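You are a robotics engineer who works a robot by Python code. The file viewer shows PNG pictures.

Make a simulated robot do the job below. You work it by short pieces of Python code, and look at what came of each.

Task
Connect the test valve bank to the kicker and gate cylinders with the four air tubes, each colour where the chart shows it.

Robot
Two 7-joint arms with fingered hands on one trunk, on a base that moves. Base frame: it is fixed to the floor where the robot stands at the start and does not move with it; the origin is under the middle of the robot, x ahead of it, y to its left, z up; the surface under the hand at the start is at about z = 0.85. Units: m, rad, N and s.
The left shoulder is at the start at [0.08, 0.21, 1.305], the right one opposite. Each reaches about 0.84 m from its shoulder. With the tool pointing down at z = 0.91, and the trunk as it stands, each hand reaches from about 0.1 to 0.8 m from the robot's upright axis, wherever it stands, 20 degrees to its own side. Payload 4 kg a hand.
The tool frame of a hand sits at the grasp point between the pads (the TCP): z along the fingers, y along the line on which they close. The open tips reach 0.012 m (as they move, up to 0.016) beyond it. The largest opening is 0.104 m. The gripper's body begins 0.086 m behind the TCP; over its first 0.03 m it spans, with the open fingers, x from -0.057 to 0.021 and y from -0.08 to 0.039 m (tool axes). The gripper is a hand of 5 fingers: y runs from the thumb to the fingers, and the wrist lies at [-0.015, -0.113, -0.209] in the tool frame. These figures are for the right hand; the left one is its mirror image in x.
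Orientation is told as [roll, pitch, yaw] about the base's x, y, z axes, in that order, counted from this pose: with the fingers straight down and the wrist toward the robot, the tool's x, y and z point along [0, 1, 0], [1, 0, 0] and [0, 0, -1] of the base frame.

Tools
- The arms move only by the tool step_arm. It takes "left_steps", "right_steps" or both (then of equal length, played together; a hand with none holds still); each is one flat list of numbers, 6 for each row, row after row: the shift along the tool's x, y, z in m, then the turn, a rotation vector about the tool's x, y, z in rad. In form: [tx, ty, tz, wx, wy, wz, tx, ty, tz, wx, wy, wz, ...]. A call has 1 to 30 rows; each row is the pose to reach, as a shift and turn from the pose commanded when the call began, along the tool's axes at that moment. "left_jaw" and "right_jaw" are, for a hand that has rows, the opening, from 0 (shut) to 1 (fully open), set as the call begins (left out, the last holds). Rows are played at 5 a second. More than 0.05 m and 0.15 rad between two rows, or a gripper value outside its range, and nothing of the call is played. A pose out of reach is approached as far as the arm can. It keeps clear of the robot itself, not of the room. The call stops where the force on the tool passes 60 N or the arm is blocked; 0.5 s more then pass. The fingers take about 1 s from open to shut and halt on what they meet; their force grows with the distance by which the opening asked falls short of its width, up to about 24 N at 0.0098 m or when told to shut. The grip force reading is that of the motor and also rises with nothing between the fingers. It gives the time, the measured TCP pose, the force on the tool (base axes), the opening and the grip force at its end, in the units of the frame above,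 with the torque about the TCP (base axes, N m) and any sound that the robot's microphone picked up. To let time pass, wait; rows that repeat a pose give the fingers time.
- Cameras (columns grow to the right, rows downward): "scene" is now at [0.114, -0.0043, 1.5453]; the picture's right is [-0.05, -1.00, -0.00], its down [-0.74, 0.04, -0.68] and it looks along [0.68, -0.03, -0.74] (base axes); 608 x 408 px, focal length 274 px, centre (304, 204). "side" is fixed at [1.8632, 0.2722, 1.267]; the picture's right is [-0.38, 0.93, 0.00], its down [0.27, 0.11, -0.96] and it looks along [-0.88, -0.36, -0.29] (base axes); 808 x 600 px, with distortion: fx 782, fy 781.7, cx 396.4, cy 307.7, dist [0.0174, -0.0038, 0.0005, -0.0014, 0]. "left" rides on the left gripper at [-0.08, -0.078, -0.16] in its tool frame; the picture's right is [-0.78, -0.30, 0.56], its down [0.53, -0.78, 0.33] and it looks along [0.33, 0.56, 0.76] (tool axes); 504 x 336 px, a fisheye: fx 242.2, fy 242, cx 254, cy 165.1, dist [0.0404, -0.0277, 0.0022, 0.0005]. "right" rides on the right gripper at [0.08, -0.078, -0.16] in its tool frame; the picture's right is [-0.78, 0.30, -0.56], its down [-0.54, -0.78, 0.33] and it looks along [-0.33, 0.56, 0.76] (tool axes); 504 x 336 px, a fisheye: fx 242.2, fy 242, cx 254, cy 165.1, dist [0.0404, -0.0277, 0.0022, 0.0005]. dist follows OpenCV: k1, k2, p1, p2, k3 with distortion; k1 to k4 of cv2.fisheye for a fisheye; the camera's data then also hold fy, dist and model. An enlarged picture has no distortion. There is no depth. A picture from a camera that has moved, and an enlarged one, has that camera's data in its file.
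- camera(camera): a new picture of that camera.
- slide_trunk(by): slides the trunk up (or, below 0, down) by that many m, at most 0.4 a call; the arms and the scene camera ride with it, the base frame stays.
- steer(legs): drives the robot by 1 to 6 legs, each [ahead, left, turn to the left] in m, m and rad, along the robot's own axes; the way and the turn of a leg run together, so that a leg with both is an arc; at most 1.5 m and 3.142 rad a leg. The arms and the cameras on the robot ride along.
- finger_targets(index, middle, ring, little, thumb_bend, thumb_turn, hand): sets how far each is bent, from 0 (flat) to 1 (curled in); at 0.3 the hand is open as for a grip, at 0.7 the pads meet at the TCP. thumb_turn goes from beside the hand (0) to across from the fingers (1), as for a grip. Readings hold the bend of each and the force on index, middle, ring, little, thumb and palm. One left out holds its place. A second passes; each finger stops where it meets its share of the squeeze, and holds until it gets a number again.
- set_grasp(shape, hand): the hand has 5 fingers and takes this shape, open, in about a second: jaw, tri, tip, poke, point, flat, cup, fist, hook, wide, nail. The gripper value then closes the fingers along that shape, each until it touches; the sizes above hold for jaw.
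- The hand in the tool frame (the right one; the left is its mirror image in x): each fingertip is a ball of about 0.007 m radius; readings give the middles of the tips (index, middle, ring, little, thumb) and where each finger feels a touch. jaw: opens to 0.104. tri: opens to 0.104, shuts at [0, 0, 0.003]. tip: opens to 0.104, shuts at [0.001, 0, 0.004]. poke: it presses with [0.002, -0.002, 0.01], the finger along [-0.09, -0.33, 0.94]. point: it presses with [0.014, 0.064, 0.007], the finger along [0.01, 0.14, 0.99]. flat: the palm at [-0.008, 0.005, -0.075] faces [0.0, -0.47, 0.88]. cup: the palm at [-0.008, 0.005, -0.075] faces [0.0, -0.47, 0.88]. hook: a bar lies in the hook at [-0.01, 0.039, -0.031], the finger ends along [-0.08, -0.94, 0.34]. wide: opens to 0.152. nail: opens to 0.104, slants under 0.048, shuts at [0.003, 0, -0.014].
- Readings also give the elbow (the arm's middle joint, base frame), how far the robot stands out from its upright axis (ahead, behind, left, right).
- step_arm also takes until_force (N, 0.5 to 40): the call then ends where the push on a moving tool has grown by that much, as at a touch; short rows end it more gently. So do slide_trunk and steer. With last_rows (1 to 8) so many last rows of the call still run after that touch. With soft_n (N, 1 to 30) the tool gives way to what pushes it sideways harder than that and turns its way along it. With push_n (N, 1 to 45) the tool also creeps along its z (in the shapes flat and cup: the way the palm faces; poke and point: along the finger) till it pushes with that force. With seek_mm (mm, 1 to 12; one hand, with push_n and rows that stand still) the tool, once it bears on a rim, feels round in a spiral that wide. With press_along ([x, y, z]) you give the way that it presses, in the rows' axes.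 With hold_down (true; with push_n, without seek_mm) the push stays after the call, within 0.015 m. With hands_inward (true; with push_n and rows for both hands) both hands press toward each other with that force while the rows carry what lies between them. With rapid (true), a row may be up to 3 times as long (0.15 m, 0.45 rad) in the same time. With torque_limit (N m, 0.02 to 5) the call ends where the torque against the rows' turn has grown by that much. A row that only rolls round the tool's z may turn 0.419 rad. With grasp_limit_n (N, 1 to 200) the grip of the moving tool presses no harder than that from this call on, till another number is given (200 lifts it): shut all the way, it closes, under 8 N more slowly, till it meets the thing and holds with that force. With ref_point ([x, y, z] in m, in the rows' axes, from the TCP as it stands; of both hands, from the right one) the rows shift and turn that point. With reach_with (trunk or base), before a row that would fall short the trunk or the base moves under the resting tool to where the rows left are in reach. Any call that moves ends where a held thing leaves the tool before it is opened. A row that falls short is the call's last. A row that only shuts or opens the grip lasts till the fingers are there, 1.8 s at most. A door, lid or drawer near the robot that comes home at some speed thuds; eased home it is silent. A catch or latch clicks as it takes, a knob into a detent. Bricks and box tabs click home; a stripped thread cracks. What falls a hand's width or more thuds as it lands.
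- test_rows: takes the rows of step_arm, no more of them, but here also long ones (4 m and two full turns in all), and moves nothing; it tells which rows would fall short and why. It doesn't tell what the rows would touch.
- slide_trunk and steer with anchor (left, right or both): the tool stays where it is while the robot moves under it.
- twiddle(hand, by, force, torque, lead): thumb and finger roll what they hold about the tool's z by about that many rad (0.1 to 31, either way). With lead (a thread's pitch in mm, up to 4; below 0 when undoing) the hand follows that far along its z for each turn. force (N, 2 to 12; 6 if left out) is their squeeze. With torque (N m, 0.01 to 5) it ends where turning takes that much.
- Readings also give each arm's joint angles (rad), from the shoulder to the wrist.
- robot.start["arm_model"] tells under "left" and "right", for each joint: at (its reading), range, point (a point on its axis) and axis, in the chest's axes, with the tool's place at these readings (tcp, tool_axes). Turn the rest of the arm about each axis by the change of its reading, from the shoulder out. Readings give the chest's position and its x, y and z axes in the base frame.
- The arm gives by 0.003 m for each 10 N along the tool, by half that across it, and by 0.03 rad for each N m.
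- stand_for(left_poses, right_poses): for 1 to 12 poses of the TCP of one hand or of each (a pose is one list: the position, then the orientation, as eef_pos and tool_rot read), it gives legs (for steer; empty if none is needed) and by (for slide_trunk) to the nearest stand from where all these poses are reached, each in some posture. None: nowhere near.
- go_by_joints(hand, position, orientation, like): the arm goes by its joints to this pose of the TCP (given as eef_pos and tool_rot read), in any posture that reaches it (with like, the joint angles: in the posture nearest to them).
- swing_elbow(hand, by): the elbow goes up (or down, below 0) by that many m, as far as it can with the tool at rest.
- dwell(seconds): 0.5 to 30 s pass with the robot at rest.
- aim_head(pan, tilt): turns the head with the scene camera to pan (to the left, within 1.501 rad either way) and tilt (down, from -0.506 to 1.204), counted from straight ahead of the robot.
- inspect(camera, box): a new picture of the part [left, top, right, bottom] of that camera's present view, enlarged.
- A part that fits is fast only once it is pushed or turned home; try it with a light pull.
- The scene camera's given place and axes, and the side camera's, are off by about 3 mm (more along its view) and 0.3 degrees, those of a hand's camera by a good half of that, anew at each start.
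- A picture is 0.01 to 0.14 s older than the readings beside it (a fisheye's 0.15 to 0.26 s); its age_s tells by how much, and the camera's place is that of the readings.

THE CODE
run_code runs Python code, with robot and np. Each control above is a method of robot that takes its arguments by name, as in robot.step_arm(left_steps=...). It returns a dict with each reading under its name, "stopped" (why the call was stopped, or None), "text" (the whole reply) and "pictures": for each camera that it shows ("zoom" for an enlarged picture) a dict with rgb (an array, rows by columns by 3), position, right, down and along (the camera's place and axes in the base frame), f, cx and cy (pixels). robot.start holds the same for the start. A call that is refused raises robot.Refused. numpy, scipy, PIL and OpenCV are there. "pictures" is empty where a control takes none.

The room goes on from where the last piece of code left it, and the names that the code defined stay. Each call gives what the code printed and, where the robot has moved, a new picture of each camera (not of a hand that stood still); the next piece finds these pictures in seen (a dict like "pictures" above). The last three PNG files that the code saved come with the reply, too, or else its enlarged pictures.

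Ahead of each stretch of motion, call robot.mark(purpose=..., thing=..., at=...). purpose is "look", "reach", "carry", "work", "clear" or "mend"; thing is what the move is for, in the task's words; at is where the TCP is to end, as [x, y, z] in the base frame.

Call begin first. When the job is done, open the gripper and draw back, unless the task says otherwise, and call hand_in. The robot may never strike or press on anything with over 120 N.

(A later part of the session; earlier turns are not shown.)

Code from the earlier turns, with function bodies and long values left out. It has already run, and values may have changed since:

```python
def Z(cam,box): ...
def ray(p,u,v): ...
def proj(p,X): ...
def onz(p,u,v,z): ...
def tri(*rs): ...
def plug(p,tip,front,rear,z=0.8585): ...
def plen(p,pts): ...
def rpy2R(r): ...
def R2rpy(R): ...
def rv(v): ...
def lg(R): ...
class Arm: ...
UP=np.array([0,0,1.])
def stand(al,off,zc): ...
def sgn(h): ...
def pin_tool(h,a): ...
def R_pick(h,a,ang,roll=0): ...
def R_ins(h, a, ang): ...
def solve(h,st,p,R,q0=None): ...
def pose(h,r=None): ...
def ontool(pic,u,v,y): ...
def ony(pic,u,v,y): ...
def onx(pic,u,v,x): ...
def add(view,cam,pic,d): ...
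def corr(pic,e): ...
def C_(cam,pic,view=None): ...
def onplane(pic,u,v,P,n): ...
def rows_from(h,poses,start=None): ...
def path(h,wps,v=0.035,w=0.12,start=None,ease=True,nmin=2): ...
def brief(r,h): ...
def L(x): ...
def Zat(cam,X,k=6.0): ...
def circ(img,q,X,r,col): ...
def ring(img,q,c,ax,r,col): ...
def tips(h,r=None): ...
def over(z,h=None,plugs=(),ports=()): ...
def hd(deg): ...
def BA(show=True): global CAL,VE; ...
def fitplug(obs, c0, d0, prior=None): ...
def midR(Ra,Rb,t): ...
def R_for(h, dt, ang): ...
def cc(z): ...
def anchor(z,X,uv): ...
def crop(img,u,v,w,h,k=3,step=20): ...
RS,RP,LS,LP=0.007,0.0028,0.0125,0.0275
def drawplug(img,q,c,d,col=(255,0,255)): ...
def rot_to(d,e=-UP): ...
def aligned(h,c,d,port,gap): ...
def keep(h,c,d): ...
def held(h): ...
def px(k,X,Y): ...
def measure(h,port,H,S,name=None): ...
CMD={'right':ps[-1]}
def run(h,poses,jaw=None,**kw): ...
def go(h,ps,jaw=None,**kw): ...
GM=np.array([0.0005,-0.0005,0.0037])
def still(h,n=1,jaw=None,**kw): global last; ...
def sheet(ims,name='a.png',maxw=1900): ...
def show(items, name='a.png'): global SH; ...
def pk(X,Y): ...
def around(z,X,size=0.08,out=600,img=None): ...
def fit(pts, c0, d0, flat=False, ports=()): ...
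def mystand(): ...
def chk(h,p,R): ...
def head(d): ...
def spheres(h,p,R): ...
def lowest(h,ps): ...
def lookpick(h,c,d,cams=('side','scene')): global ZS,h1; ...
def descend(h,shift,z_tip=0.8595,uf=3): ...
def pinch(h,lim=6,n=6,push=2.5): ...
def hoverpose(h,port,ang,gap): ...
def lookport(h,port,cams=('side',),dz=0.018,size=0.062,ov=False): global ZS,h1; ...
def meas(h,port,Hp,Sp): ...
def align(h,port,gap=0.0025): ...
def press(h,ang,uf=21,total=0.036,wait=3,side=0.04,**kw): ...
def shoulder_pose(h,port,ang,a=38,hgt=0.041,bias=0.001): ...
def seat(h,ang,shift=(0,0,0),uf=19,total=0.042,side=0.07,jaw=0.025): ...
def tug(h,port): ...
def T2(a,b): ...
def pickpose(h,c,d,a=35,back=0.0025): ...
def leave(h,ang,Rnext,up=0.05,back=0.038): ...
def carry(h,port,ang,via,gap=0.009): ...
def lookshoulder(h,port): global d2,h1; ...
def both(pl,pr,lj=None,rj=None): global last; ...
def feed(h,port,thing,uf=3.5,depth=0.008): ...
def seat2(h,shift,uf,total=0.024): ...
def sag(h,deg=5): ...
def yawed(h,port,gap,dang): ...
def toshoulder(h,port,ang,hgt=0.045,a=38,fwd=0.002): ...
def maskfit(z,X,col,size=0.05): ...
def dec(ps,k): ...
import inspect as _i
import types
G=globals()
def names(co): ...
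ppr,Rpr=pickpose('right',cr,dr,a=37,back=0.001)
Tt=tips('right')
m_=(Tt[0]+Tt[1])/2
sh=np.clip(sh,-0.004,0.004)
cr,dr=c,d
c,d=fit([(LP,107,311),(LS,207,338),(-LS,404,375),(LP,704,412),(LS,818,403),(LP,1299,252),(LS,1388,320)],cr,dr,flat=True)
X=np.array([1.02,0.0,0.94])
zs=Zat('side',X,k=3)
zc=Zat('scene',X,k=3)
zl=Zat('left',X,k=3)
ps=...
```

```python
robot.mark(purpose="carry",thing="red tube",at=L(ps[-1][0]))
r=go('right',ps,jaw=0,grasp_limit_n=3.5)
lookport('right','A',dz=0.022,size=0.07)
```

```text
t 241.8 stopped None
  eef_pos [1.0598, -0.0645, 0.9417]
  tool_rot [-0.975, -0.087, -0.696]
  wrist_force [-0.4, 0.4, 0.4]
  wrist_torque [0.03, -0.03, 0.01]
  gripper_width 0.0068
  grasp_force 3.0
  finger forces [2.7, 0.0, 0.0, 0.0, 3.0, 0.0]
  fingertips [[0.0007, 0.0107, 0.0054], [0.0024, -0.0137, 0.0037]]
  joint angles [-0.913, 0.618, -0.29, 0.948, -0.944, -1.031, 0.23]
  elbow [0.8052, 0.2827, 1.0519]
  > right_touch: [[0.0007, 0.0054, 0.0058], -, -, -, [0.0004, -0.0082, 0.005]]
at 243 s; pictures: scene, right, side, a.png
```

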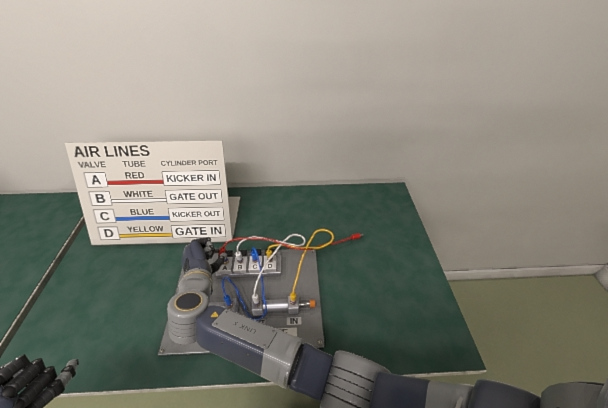

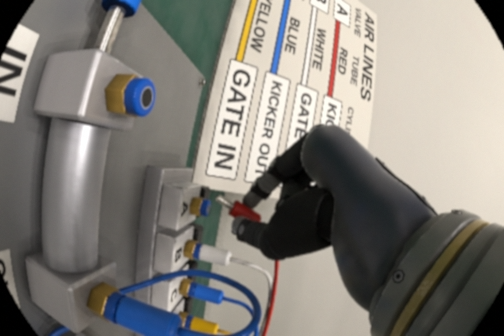

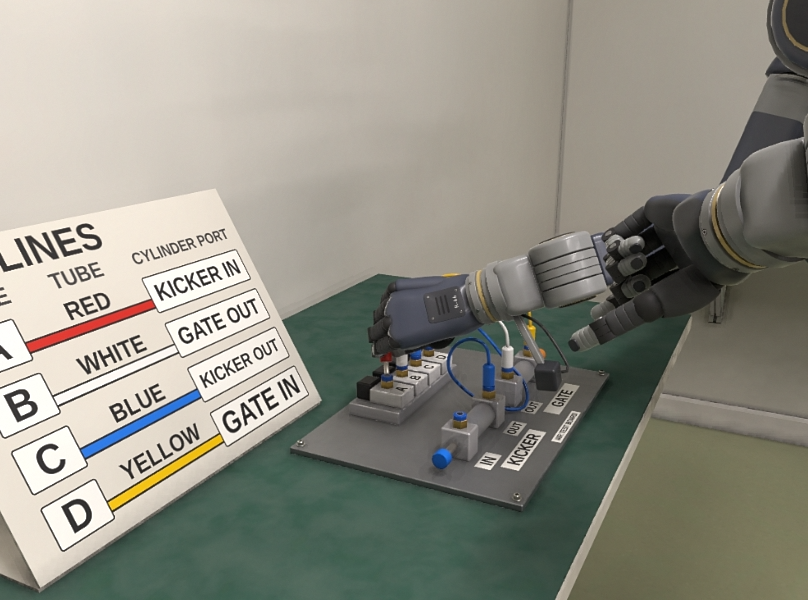

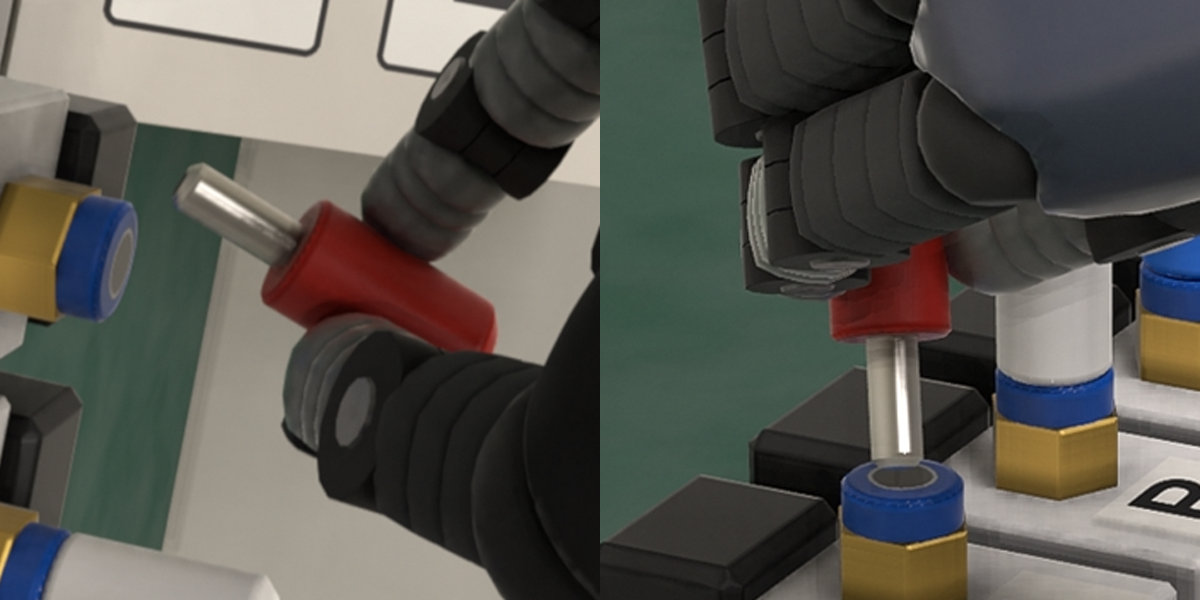

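```python
c,d=meas('right','A',[(120,262),(187,181),(296,250),(478,360)],[(902,476),(897,457),(891,328),None])
pa,Ra=aligned('right',c,d,'A',0.003)
print(pa,{k:(v[0]-v[1]*UP).round(3).tolist() for k,v in spheres('right',pa,Ra).items()}); chk('right',pa,Ra)
zc=Zat('scene',np.array([0.86,-0.09,0.92]),k=3); zl=Zat('left',np.array([0.95,-0.07,0.95]),k=3); zr=Zat('right',np.array([0.98,-0.07,0.97]),k=2)
sheet([zc['rgb'],zl['rgb']],'b.png')
```

```text
anchor right [-0.1 -0. ]
anchor side [-0.3 -0.4]
c [ 1.0551 -0.0693  0.938 ] d [ 0.3933  0.2008 -0.8972] heading 27.0 pitch -63.8 res mm [ 0.1  0.2  0.3  0.  -0.1 -0.  -0.1  0.2  0.1  0.1]
tip-port mm [12.2  4.4  7.4] tilt 26.2
in tool (array([-0.0007, -0.0008,  0.0076]), array([0.9802, 0.0945, 0.1738])) 10.1
[ 1.0593 -0.063   0.9369] {'cam': [1.109, 0.136, 0.861], 'litpip': [1.103, -0.053, 0.982], 'ringpip': [1.102, -0.061, 0.965], 'side': [1.116, -0.004, 0.972], 'thumb': [1.071, 0.012, 0.927], 'wr': [1.103, 0.077, 0.94], 'wrist': [1.107, 0.162, 0.949]}
 q [-1.    0.74 -0.44  0.56 -1.18 -1.17  0.28] err 0.0 margin 0.53 elbow [0.84 0.28 1.07] wrist [1.11 0.16 1.  ]
at 245 s; pictures: b.png
```

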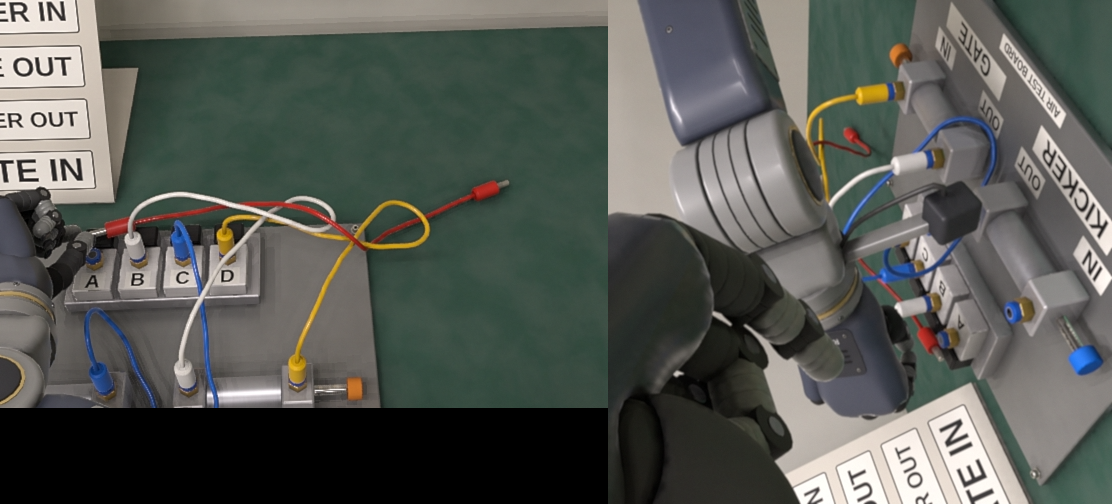

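```python
X=np.array([1.03,-0.09,0.91])
zs=Zat('side',X,k=5); zc=Zat('scene',X,k=6); zl=Zat('left',X,k=5); zr=Zat('right',X,k=3)
show([around(z,X,0.13) for z in(zs,zc,zl)])
import PIL.Image as _I
_I.fromarray(zr['rgb']).save('c.png')
_I.fromarray(robot.camera(camera='side')['pictures']['side']['rgb']).save('d.png')
```

```text
at 245 s; pictures: a.png, c.png, d.png
```

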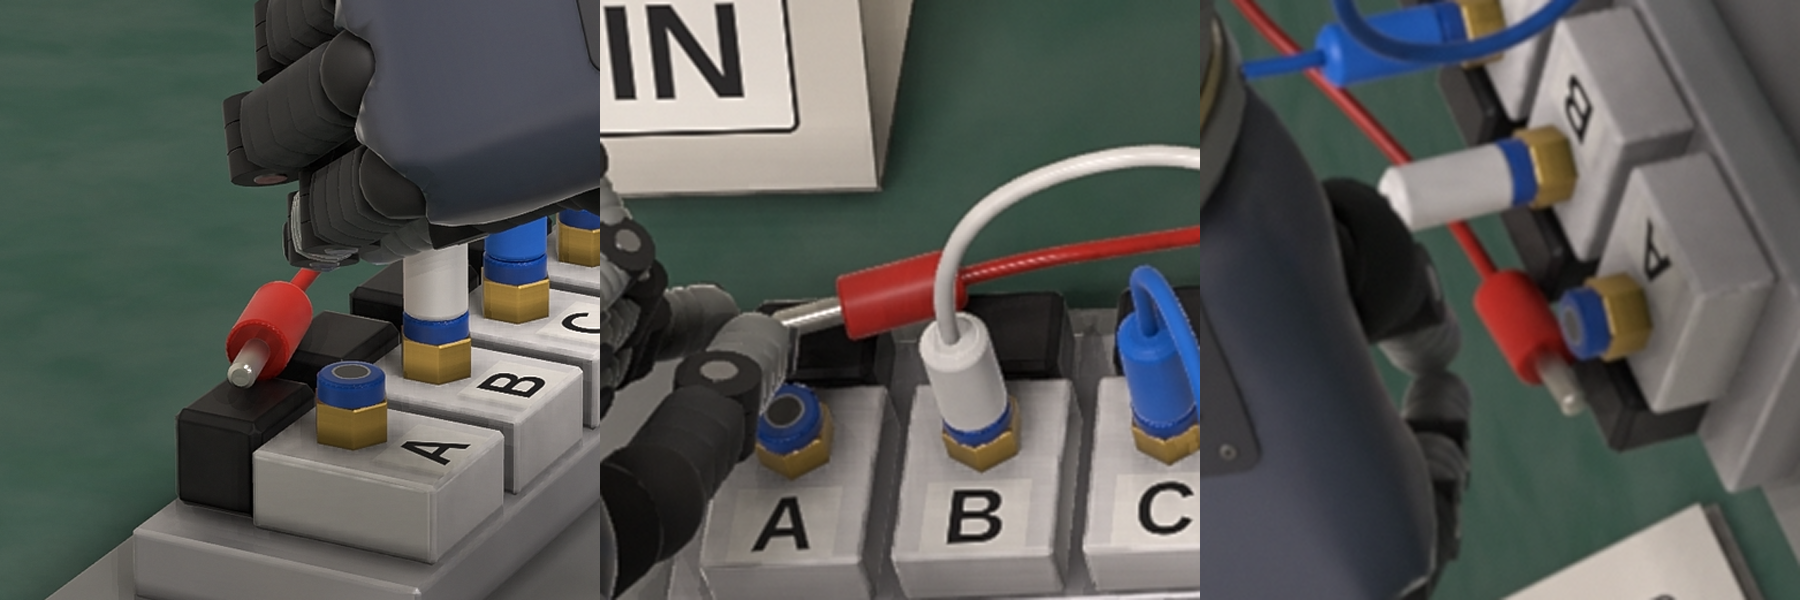

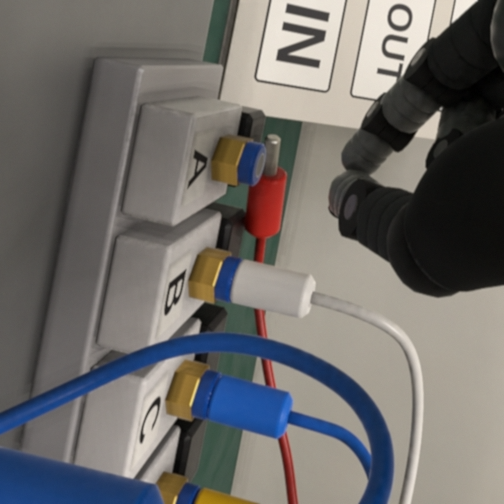

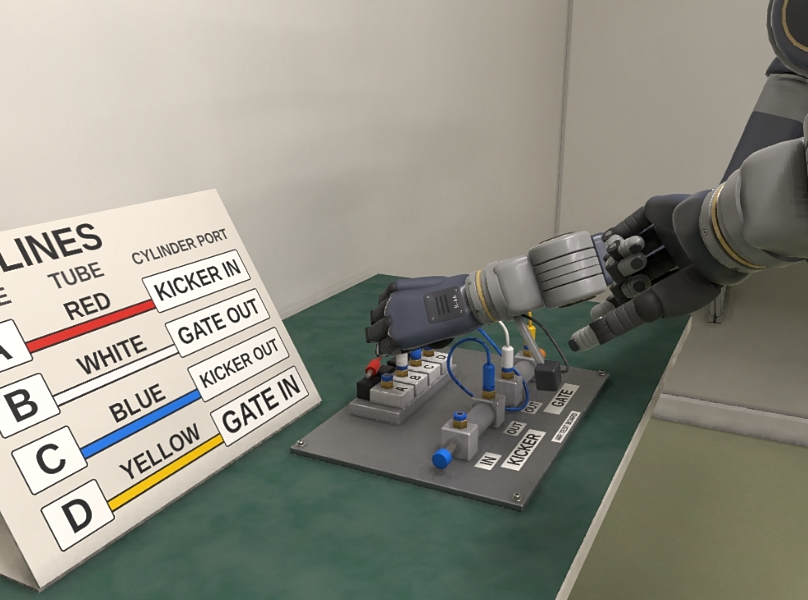

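```python
X=np.array([0.80,-0.07,0.92])
zc=Zat('scene',X,k=4); zl=Zat('left',X,k=4); zr=Zat('right',X,k=2); zs=Zat('side',X,k=4)
print([z['rgb'].shape for z in (zc,zl,zr,zs)])
show([around(z,X,0.3) for z in(zc,zl,zr)])
```

```text
[(408, 608, 3), (504, 504, 3), (504, 504, 3), (603, 808, 3)]
at 245 s; pictures: a.png
```

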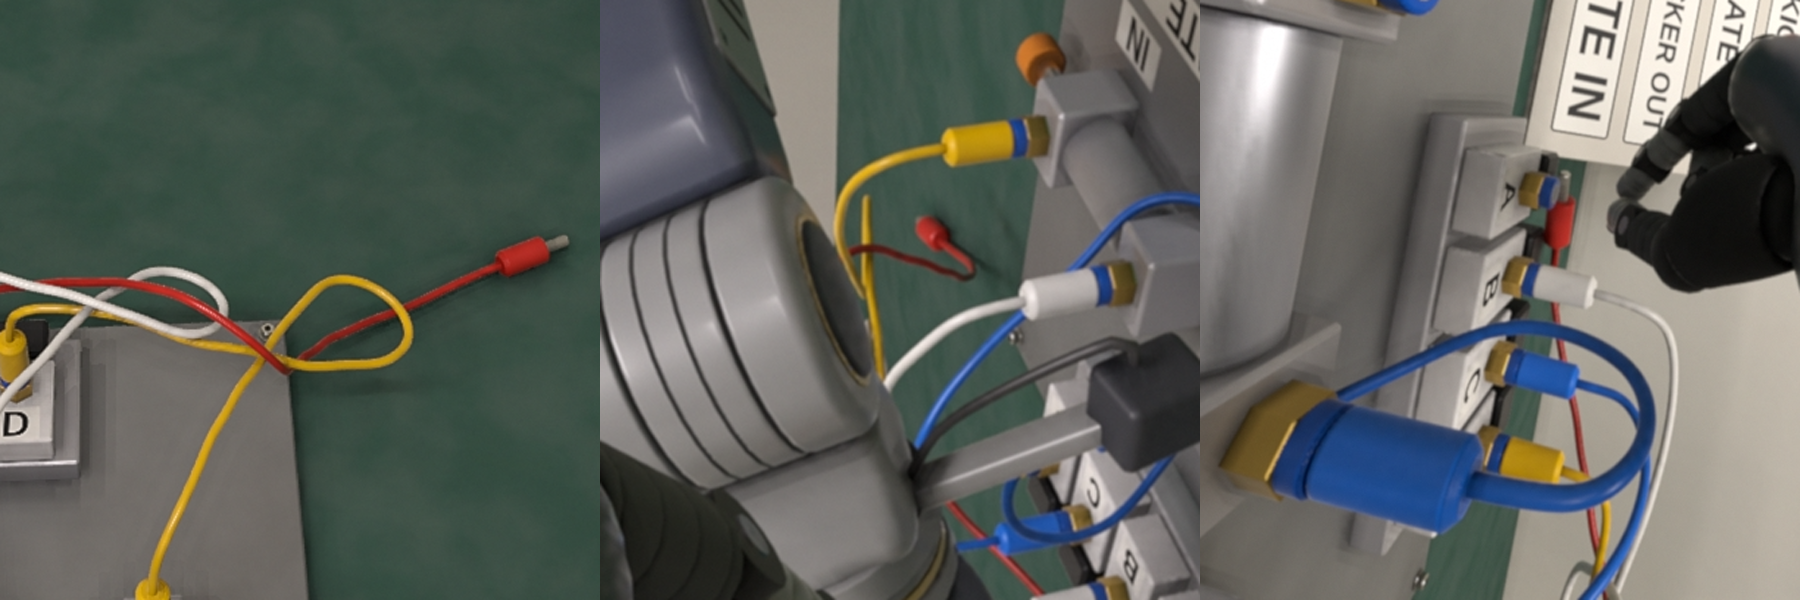

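```python
X=np.array([1.045,-0.088,0.905])
zs=Zat('side',X,k=6); zc=Zat('scene',X,k=6); zl=Zat('left',X,k=6); zr=Zat('right',X,k=6)
show([around(z,X,0.07,img=over(z,None,[],['A'])) for z in(zs,zc,zr)])
```

```text
at 245 s; pictures: a.png
```

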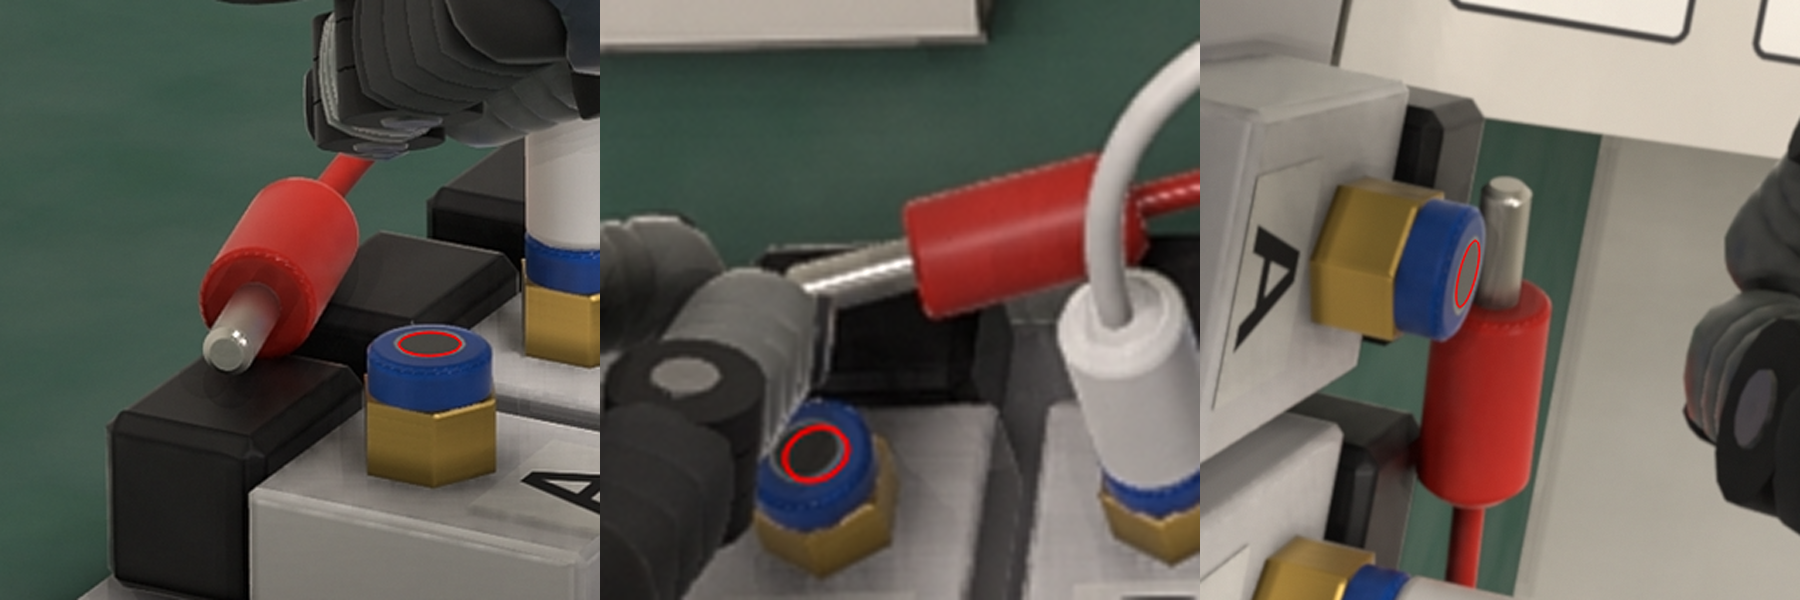

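```python
cr,dr=fit([(LP,226,352),(LS,257,303),(-LS,312,218),(LP,790,289),(LS,918,262),(-LS,1135,203),(LP,1506,185),(LS,1496,300),(-LS,1471,492)],np.array([1.035,-0.097,0.903]),np.array([0.96,0.1,-0.2]))
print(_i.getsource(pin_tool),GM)
def R_free(h,d,a,roll):
    # hand for a plug that lies in any direction d; roll about the plug's axis
    dn=-UP-(-UP@d)*d; dn/=np.linalg.norm(dn); dn=rv(d*np.radians(roll))@dn
    a=np.radians(a); pt=pin_tool(h,a); dt=np.array([-sgn(h)*np.sin(a),0,np.cos(a)])
    return np.c_[d,dn,np.cross(d,dn)]@np.c_[pt,dt,np.cross(pt,dt)].T
for a_ in (35,40):
  for roll in (0,15,25,35):
    Rq=R_free('right',dr,a_,roll); pq=cr-0.001*dr-Rq@GM
    print(a_,roll,{k:v[0].round(3).tolist() for k,v in spheres('right',pq,Rq).items()})
    print('   tips',(pq+Rq@[0,0.018,0.004]).round(3),(pq+Rq@[0,-0.019,0.003]).round(3),end=''); chk('right',pq,Rq)
```

```text
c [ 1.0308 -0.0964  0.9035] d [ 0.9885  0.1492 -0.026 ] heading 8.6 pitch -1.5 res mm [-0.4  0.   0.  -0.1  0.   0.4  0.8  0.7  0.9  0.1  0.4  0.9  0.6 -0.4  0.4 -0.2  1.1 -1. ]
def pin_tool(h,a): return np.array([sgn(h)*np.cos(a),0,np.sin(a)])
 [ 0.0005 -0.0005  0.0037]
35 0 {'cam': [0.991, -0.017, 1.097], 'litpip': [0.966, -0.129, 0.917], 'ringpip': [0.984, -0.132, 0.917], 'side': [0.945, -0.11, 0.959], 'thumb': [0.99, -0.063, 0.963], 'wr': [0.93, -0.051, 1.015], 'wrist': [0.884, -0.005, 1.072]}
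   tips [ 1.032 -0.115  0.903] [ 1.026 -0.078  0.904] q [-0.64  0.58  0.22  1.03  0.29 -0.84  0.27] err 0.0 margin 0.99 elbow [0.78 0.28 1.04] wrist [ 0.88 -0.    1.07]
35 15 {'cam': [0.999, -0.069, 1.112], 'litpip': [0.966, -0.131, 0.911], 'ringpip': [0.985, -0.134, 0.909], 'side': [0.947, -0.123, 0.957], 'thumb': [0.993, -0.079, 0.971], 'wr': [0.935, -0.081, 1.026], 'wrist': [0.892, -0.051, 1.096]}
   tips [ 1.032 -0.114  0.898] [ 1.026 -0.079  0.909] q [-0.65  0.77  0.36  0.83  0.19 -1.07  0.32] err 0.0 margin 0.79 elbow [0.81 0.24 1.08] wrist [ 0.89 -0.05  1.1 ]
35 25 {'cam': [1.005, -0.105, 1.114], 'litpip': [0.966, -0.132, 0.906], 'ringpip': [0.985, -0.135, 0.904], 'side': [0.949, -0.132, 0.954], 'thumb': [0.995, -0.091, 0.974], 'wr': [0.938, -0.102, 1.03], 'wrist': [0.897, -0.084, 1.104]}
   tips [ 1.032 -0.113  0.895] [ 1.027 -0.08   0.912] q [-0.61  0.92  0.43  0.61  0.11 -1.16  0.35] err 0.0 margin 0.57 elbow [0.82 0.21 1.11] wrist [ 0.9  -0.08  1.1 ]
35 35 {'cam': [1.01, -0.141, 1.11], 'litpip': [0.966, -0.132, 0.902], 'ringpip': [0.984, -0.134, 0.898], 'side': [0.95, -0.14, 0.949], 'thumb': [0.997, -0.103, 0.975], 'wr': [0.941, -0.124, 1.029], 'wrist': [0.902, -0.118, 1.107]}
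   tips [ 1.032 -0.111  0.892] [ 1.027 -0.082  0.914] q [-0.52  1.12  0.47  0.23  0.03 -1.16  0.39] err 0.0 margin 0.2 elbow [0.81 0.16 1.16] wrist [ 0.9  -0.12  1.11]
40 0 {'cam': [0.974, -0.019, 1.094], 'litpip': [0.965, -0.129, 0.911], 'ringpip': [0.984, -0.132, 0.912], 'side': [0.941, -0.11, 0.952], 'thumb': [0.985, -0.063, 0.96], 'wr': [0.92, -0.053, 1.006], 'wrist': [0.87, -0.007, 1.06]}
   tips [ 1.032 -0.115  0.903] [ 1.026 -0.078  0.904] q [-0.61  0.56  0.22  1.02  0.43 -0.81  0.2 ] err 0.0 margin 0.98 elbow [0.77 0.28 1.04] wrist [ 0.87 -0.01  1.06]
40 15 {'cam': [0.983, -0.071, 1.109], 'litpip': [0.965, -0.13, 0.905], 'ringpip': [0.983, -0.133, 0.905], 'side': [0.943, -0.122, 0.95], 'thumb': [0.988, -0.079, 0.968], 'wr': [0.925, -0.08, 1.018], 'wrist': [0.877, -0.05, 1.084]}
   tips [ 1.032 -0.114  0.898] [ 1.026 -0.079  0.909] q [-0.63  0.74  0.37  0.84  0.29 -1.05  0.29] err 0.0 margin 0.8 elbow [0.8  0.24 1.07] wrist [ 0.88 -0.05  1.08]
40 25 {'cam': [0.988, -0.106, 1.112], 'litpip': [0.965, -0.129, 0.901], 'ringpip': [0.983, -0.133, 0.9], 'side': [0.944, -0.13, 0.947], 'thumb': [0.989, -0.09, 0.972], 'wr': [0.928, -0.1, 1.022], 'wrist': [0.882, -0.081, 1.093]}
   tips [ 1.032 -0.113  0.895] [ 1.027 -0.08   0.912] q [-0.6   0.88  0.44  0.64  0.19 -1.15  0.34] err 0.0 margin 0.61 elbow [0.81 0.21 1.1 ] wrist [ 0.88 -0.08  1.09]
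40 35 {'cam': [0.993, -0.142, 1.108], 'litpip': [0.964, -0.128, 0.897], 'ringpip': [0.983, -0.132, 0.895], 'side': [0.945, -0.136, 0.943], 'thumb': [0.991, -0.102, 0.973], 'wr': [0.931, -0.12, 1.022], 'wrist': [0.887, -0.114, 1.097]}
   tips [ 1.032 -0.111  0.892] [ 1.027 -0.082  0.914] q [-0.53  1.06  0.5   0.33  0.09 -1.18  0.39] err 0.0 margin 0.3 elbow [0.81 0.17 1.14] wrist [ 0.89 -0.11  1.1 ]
at 245 s; pictures: none, as the robot has not moved
```

```python
X=np.array([0.95,-0.08,0.94])
zc=Zat('scene',X,k=5); zr=Zat('right',X,k=1.6); zl=Zat('left',X,k=4)
def skel(z,col):
    im=z['rgb'].astype(int); R_,G_,B_=im[...,0],im[...,1],im[...,2]
    m={'red':(R_>G_+45)&(R_>B_+45)}[col]
    return m
from scipy.ndimage import distance_transform_edt as edt
qs=[cc(z) for z in(zc,zr)]; ds=[edt(~skel(z,'red'))-edt(skel(z,'red')) for z in(zc,zr)]
for x in np.arange(1.01,0.86,-0.02):
    best=None
    for y in np.arange(-0.14,-0.03,0.001):
        for z_ in np.arange(0.87,1.01,0.001):
            P=np.array([x,y,z_]); e=0
            for q,D in zip(qs,ds):
                u,v=proj(q,P)
                if not(0<=u<D.shape[1]-1 and 0<=v<D.shape[0]-1): e+=99;continue
                e+=D[int(round(v)),int(round(u))]
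            if best is None or e<best[0]: best=(e,P)
    print(round(best[0],1),best[1].round(3))
sheet([zc['rgb'],zr['rgb'],zl['rgb']],'b.png')
```

```text
-5.6 [ 1.01  -0.102  0.903]
1.0 [ 0.99  -0.097  0.912]
-1.8 [ 0.97  -0.095  0.916]
0.6 [ 0.95  -0.086  0.931]
-3.4 [ 0.93  -0.066  0.941]
-4.0 [ 0.91  -0.09   0.926]
-6.0 [ 0.89  -0.07   0.953]
14.3 [ 0.87  -0.069  0.949]
at 245 s; pictures: b.png
```

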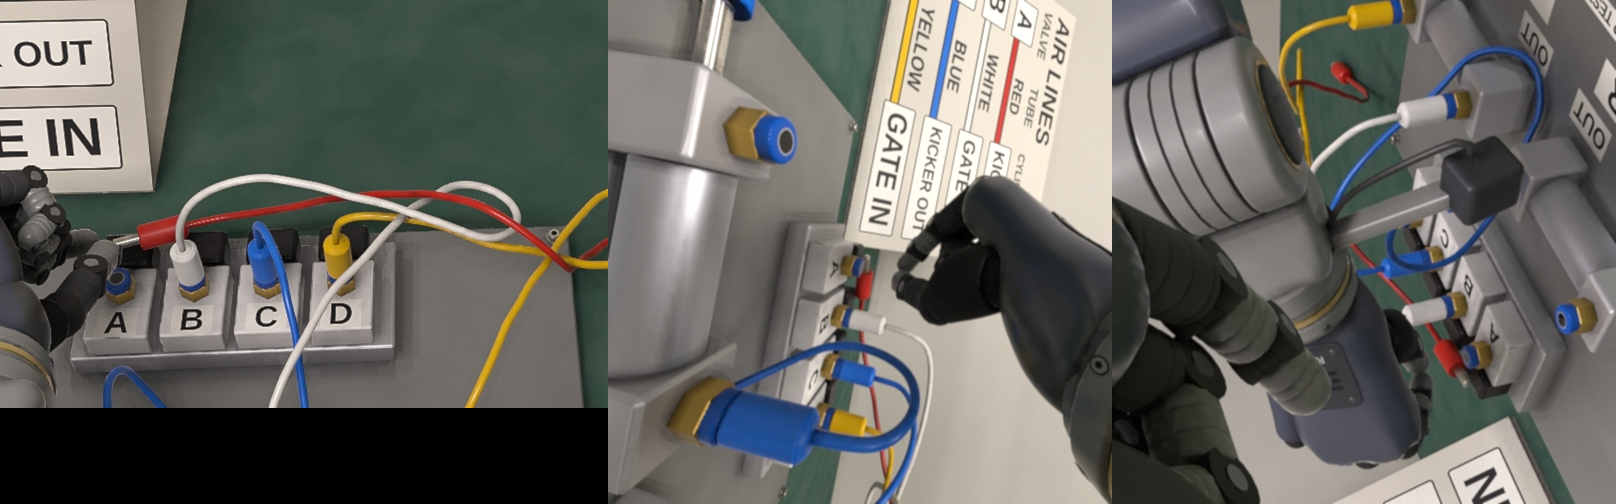

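```python
for nm,XY in dict(A_near_rear=(112,425),A_near_front=(250,445),A_far_front=(355,372),B_near_front=(420,300),B_far_front=(512,262),B_far_rear=(378,233)).items():
    z_,uv=pk(*XY); print(nm,onz(cc(z_),*uv,0.8965).round(4))
Rq=rv(UP*np.radians(6))@R_free('right',dr,35,25); pq=cr-0.002*dr-Rq@GM
appr=-UP-(-UP@dr)*dr; appr=rv(dr*np.radians(25))@(appr/np.linalg.norm(appr)); print(pq,appr); chk('right',pq,Rq); chk('right',pq-0.03*appr,Rq)
pc,Rc=CMD['right']
wps=[(pc+np.array([0.01,0.0,0.05]),midR(Rc,Rq,0.12)),(np.array([1.06,-0.10,1.02]),midR(Rc,Rq,0.55)),(pq-0.075*appr+np.array([0.015,0,0]),midR(Rc,Rq,0.93)),(pq-0.028*appr,Rq)]
ps=path('right',wps,start=(pc,Rc),v=0.03,w=0.135); print(len(ps))
for p_,R_ in ps[::2]: print(p_.round(3),{k:v[0].round(2).tolist() for k,v in spheres('right',p_,R_).items() if k in('cam','litpip','thumb','wr')})
print(robot.test_rows(right_steps=rows_from('right',ps+[(pq,Rq)],CMD['right']))['text'])
```

```text
A_near_rear [ 1.0689 -0.1014  0.8965]
A_near_front [ 1.0684 -0.0843  0.8965]
A_far_front [ 1.0438 -0.0819  0.8965]
B_near_front [ 1.0201 -0.0836  0.8965]
B_far_front [ 1.0046 -0.0781  0.8965]
B_far_rear [ 1.0019 -0.0968  0.8965]
[ 1.0268 -0.0989  0.9059] [-0.0864  0.4144 -0.906 ]
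 q [-0.57  0.98  0.41  0.49  0.14 -1.17  0.23] err 0.0 margin 0.46 elbow [0.81 0.19 1.12] wrist [ 0.9 -0.1  1.1]
 q [-0.56  1.05  0.42  0.46  0.11 -1.2   0.25] err 0.0 margin 0.43 elbow [0.82 0.18 1.14] wrist [ 0.9  -0.11  1.13]
17
[ 1.062 -0.066  0.96 ] {'cam': [1.12, 0.13, 0.99], 'litpip': [1.08, -0.07, 1.03], 'thumb': [1.07, 0.0, 0.99], 'wr': [1.08, 0.06, 1.05]}
[ 1.069 -0.066  0.998] {'cam': [1.14, 0.12, 1.07], 'litpip': [1.07, -0.08, 1.07], 'thumb': [1.07, -0.0, 1.04], 'wr': [1.08, 0.04, 1.11]}
[ 1.067 -0.075  1.011] {'cam': [1.14, 0.09, 1.12], 'litpip': [1.06, -0.1, 1.07], 'thumb': [1.07, -0.02, 1.06], 'wr': [1.07, 0.01, 1.14]}
[ 1.063 -0.089  1.018] {'cam': [1.14, 0.05, 1.16], 'litpip': [1.04, -0.13, 1.07], 'thumb': [1.06, -0.04, 1.08], 'wr': [1.06, -0.03, 1.16]}
[ 1.059 -0.102  1.02 ] {'cam': [1.12, -0.0, 1.19], 'litpip': [1.03, -0.14, 1.07], 'thumb': [1.05, -0.07, 1.09], 'wr': [1.03, -0.06, 1.17]}
[ 1.056 -0.116  1.01 ] {'cam': [1.1, -0.05, 1.21], 'litpip': [1.01, -0.16, 1.04], 'thumb': [1.04, -0.09, 1.08], 'wr': [1.01, -0.1, 1.16]}
[ 1.052 -0.127  0.99 ] {'cam': [1.07, -0.1, 1.2], 'litpip': [1.0, -0.17, 1.01], 'thumb': [1.03, -0.11, 1.06], 'wr': [0.99, -0.12, 1.13]}
[ 1.043 -0.126  0.96 ] {'cam': [1.03, -0.12, 1.17], 'litpip': [0.99, -0.17, 0.97], 'thumb': [1.01, -0.12, 1.03], 'wr': [0.96, -0.14, 1.09]}
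[ 1.029 -0.11   0.931] {'cam': [1.01, -0.12, 1.14], 'litpip': [0.97, -0.15, 0.93], 'thumb': [1.0, -0.11, 1.0], 'wr': [0.94, -0.12, 1.06]}
every row is in reach
right fingertips at the last pose, as now bent (base frame): [[1.032, -0.102, 0.9], [0.997, -0.117, 0.938], [0.979, -0.118, 0.937], [0.966, -0.119, 0.938], [1.027, -0.09, 0.906]]
at 245 s; pictures: scene, right, side
```

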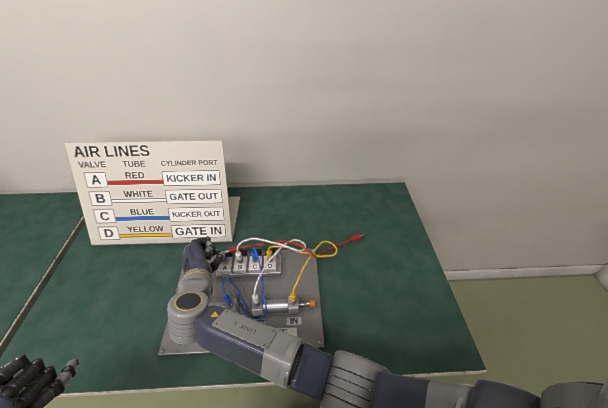

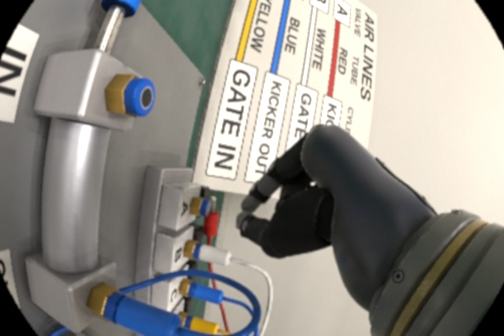

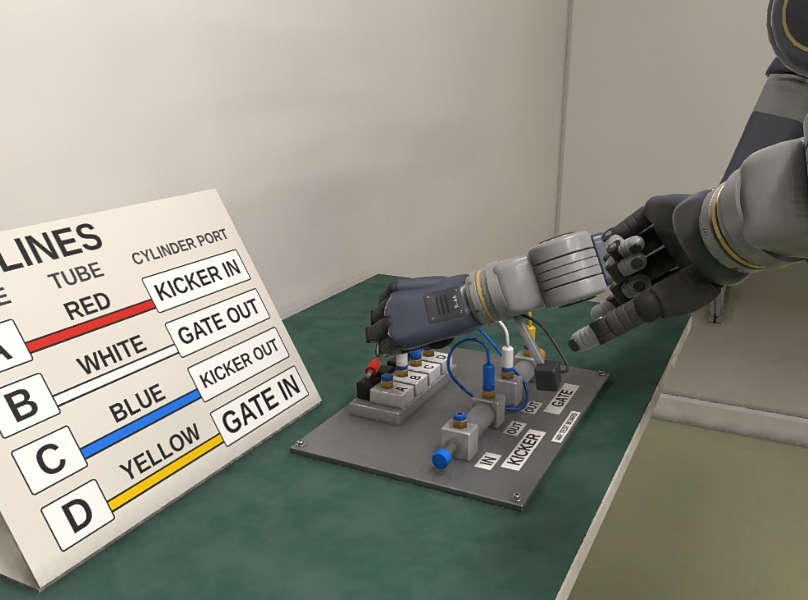

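```python
robot.mark(purpose="mend",thing="red tube",at=L(pq))
r=go('right',ps,jaw=0.21)
lookpick('right',cr,dr)
```

```text
t 248.4 stopped None
  eef_pos [1.0297, -0.1125, 0.9315]
  tool_rot [0.588, 0.437, -1.325]
  wrist_force [-0.1, -0.2, -0.3]
  wrist_torque [-0.01, 0.04, 0.02]
  gripper_width 0.0215
  grasp_force 0.0
  finger forces [0.1, 0.0, 0.0, 0.0, 0.1, 0.0]
  fingertips [[-0.0001, 0.0183, 0.0039], [0.0, -0.0187, 0.0026]]
  joint angles [-0.592, 1.042, 0.504, 0.489, 0.052, -1.208, 0.23]
  elbow [0.8221, 0.1826, 1.1383]
[array([ 1.0354, -0.1267,  0.9208]), array([ 1.0268, -0.0948,  0.9375])]
at 248 s; pictures: scene, right, side, a.png
```

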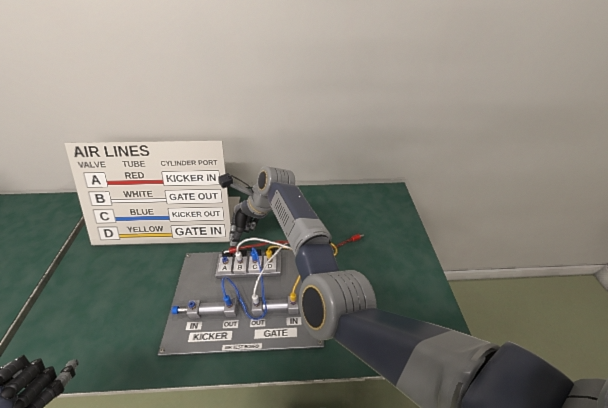

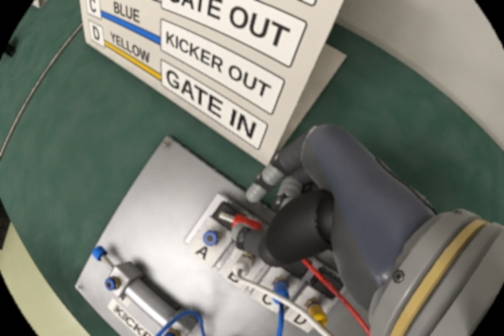

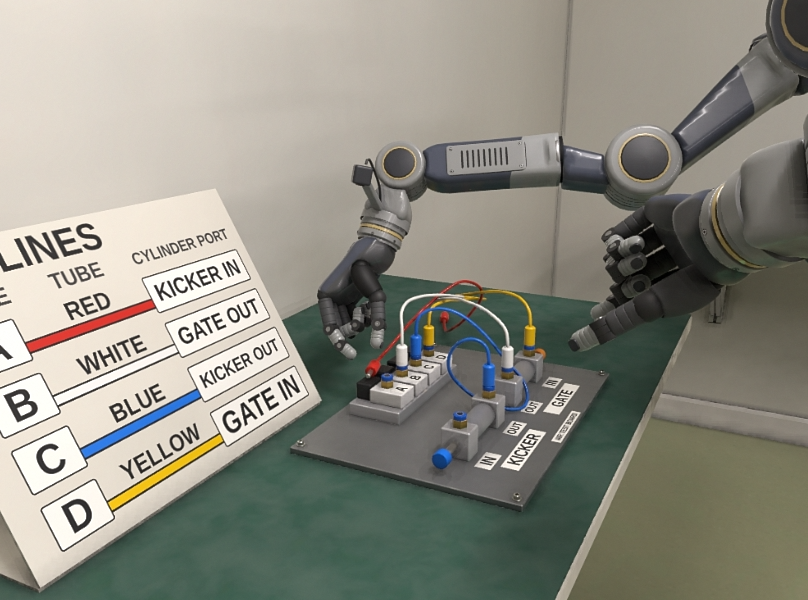

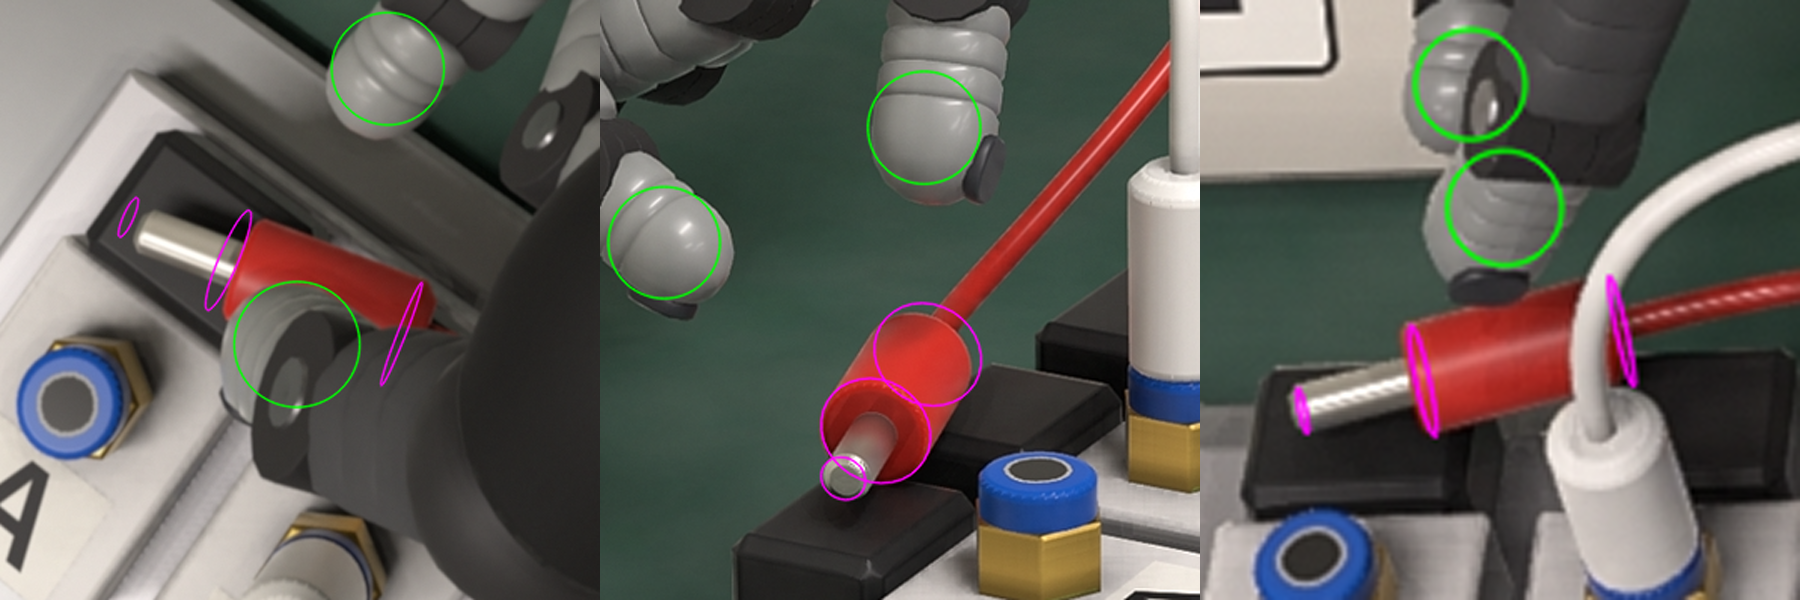

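```python
pc,Rc=CMD['right']; lat=np.array([-0.0005,0.001,0.0004])
robot.mark(purpose="reach",thing="red tube",at=L(pq))
r=run('right',[(pc+lat*min(1,g/0.01)+g*appr,Rc) for g in(0.005,0.010,0.015,0.020,0.024,0.027,0.028)],until_force=3)
X=cr
h1=Zat('right',X,k=5); ZS=[Zat(k,X) for k in('side','scene')]
show([around(z,X+0.005*UP,0.07,img=over(z,'right',[])) for z in [h1]+ZS]); print(tips('right'))
```

```text
t 250.1 stopped None
  eef_pos [1.0275, -0.0968, 0.9052]
  tool_rot [0.586, 0.437, -1.324]
  wrist_force [0.4, 0.6, -0.2]
  wrist_torque [-0.01, 0.0, 0.02]
  gripper_width 0.0215
  grasp_force 0.1
  finger forces [0.1, 0.0, 0.1, 0.0, 0.0, 0.1]
  fingertips [[-0.0001, 0.0183, 0.0039], [0.0, -0.0187, 0.0026]]
  joint angles [-0.611, 0.976, 0.511, 0.529, 0.07, -1.182, 0.211]
  elbow [0.821, 0.1958, 1.1231]
[array([ 1.0332, -0.111 ,  0.8945]), array([ 1.0245, -0.0791,  0.9112])]
at 250 s; pictures: scene, right, side, a.png
```

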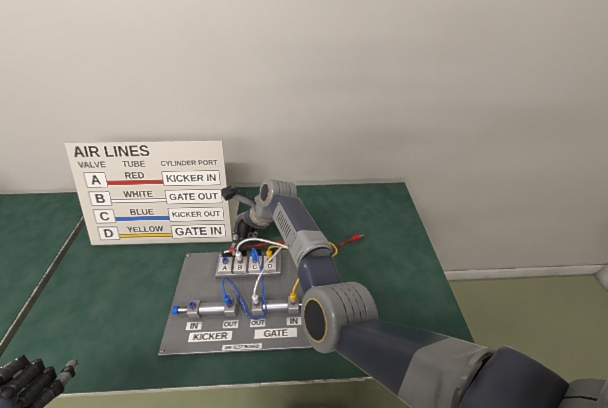

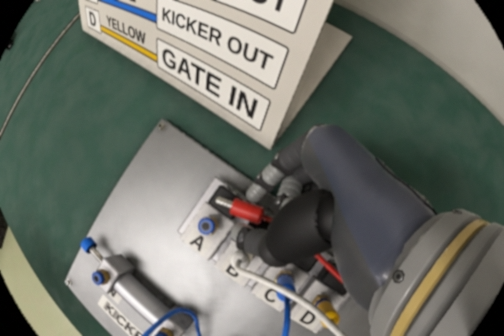

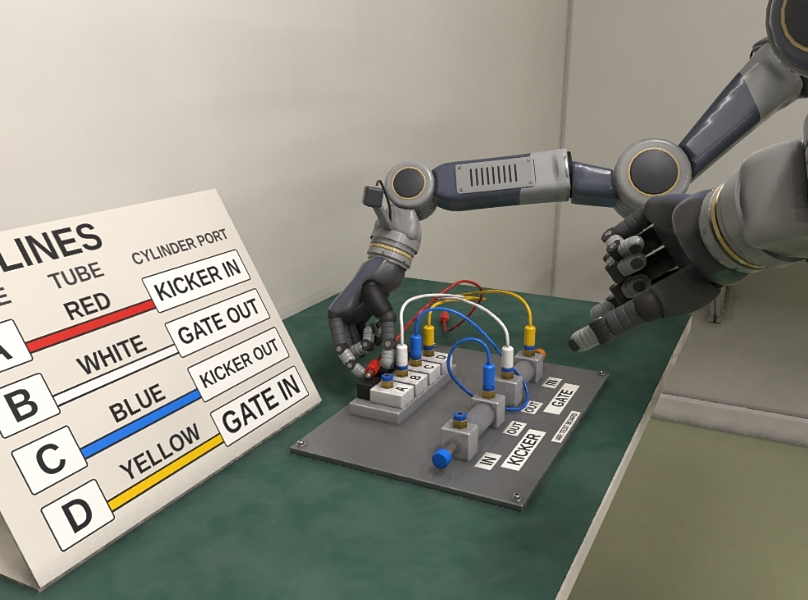

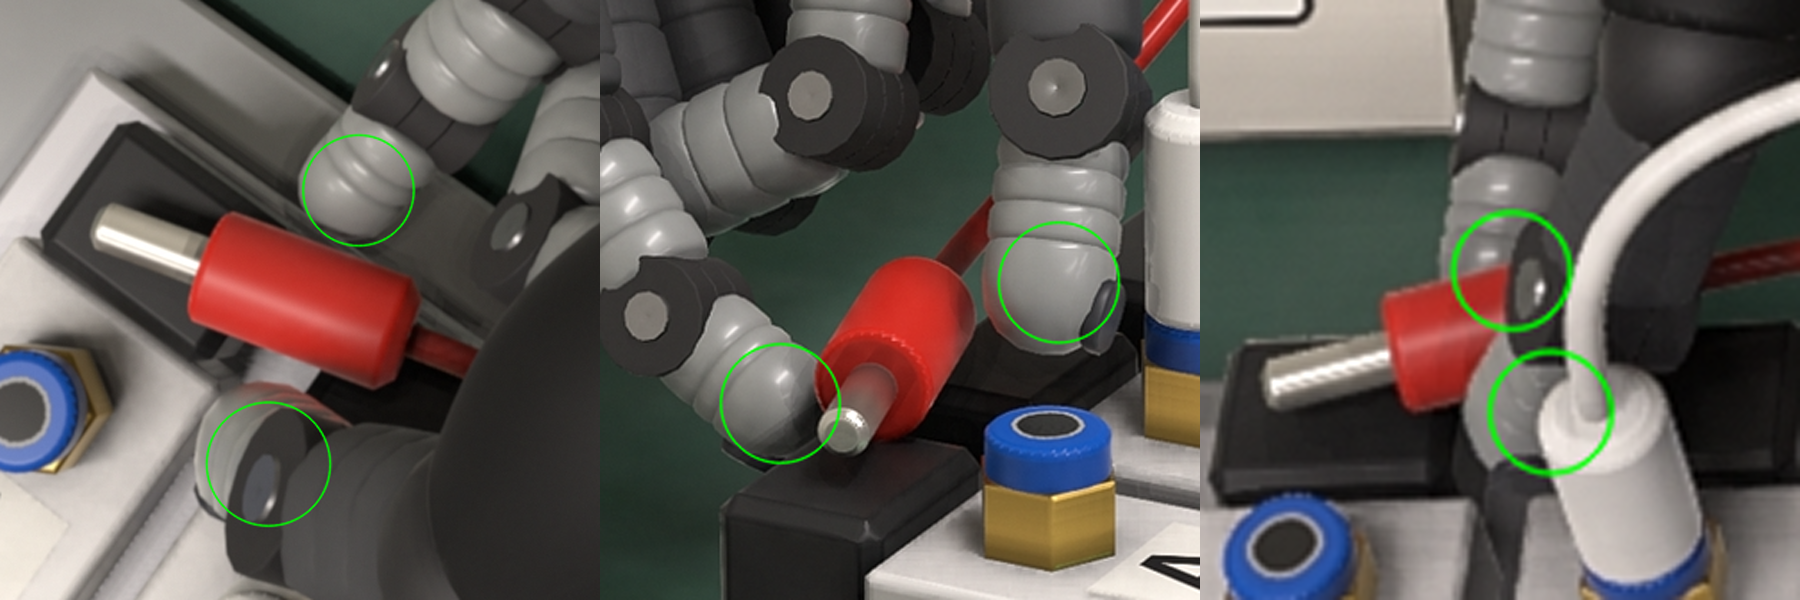

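```python
pc,Rc=CMD['right']; yv=Rc[:,1]
r=run('right',[(pc+g*yv,Rc) for g in(0.0015,0.003,0.0032,0.0032,0.0032)],jaw=0,grasp_limit_n=6)
h1=Zat('right',X,k=5); ZS=[Zat(k,X) for k in('side','scene')]
show([around(z,X+0.005*UP,0.07,img=over(z,'right',[])) for z in [h1]+ZS]); print(tips('right'))
```

```text
t 251.5 stopped None
  eef_pos [1.0285, -0.1009, 0.9038]
  tool_rot [0.586, 0.437, -1.326]
  wrist_force [-0.4, -0.3, -0.2]
  wrist_torque [-0.01, -0.07, -0.01]
  gripper_width 0.0096
  grasp_force 6.5
  finger forces [5.0, 0.0, 0.0, 0.1, 5.0, 0.1]
  fingertips [[0.0012, 0.0103, 0.0036], [0.0005, -0.0132, 0.0034]]
  joint angles [-0.602, 0.99, 0.51, 0.496, 0.066, -1.166, 0.209]
  elbow [0.8192, 0.1949, 1.1259]
  > right_touch: [[0.0007, 0.0067, 0.003], -, -, -, [0.0008, -0.0078, 0.0019]]
[array([ 1.0334, -0.1083,  0.8973]), array([ 1.0276, -0.0877,  0.9071])]
at 251 s; pictures: scene, right, side, a.png
```

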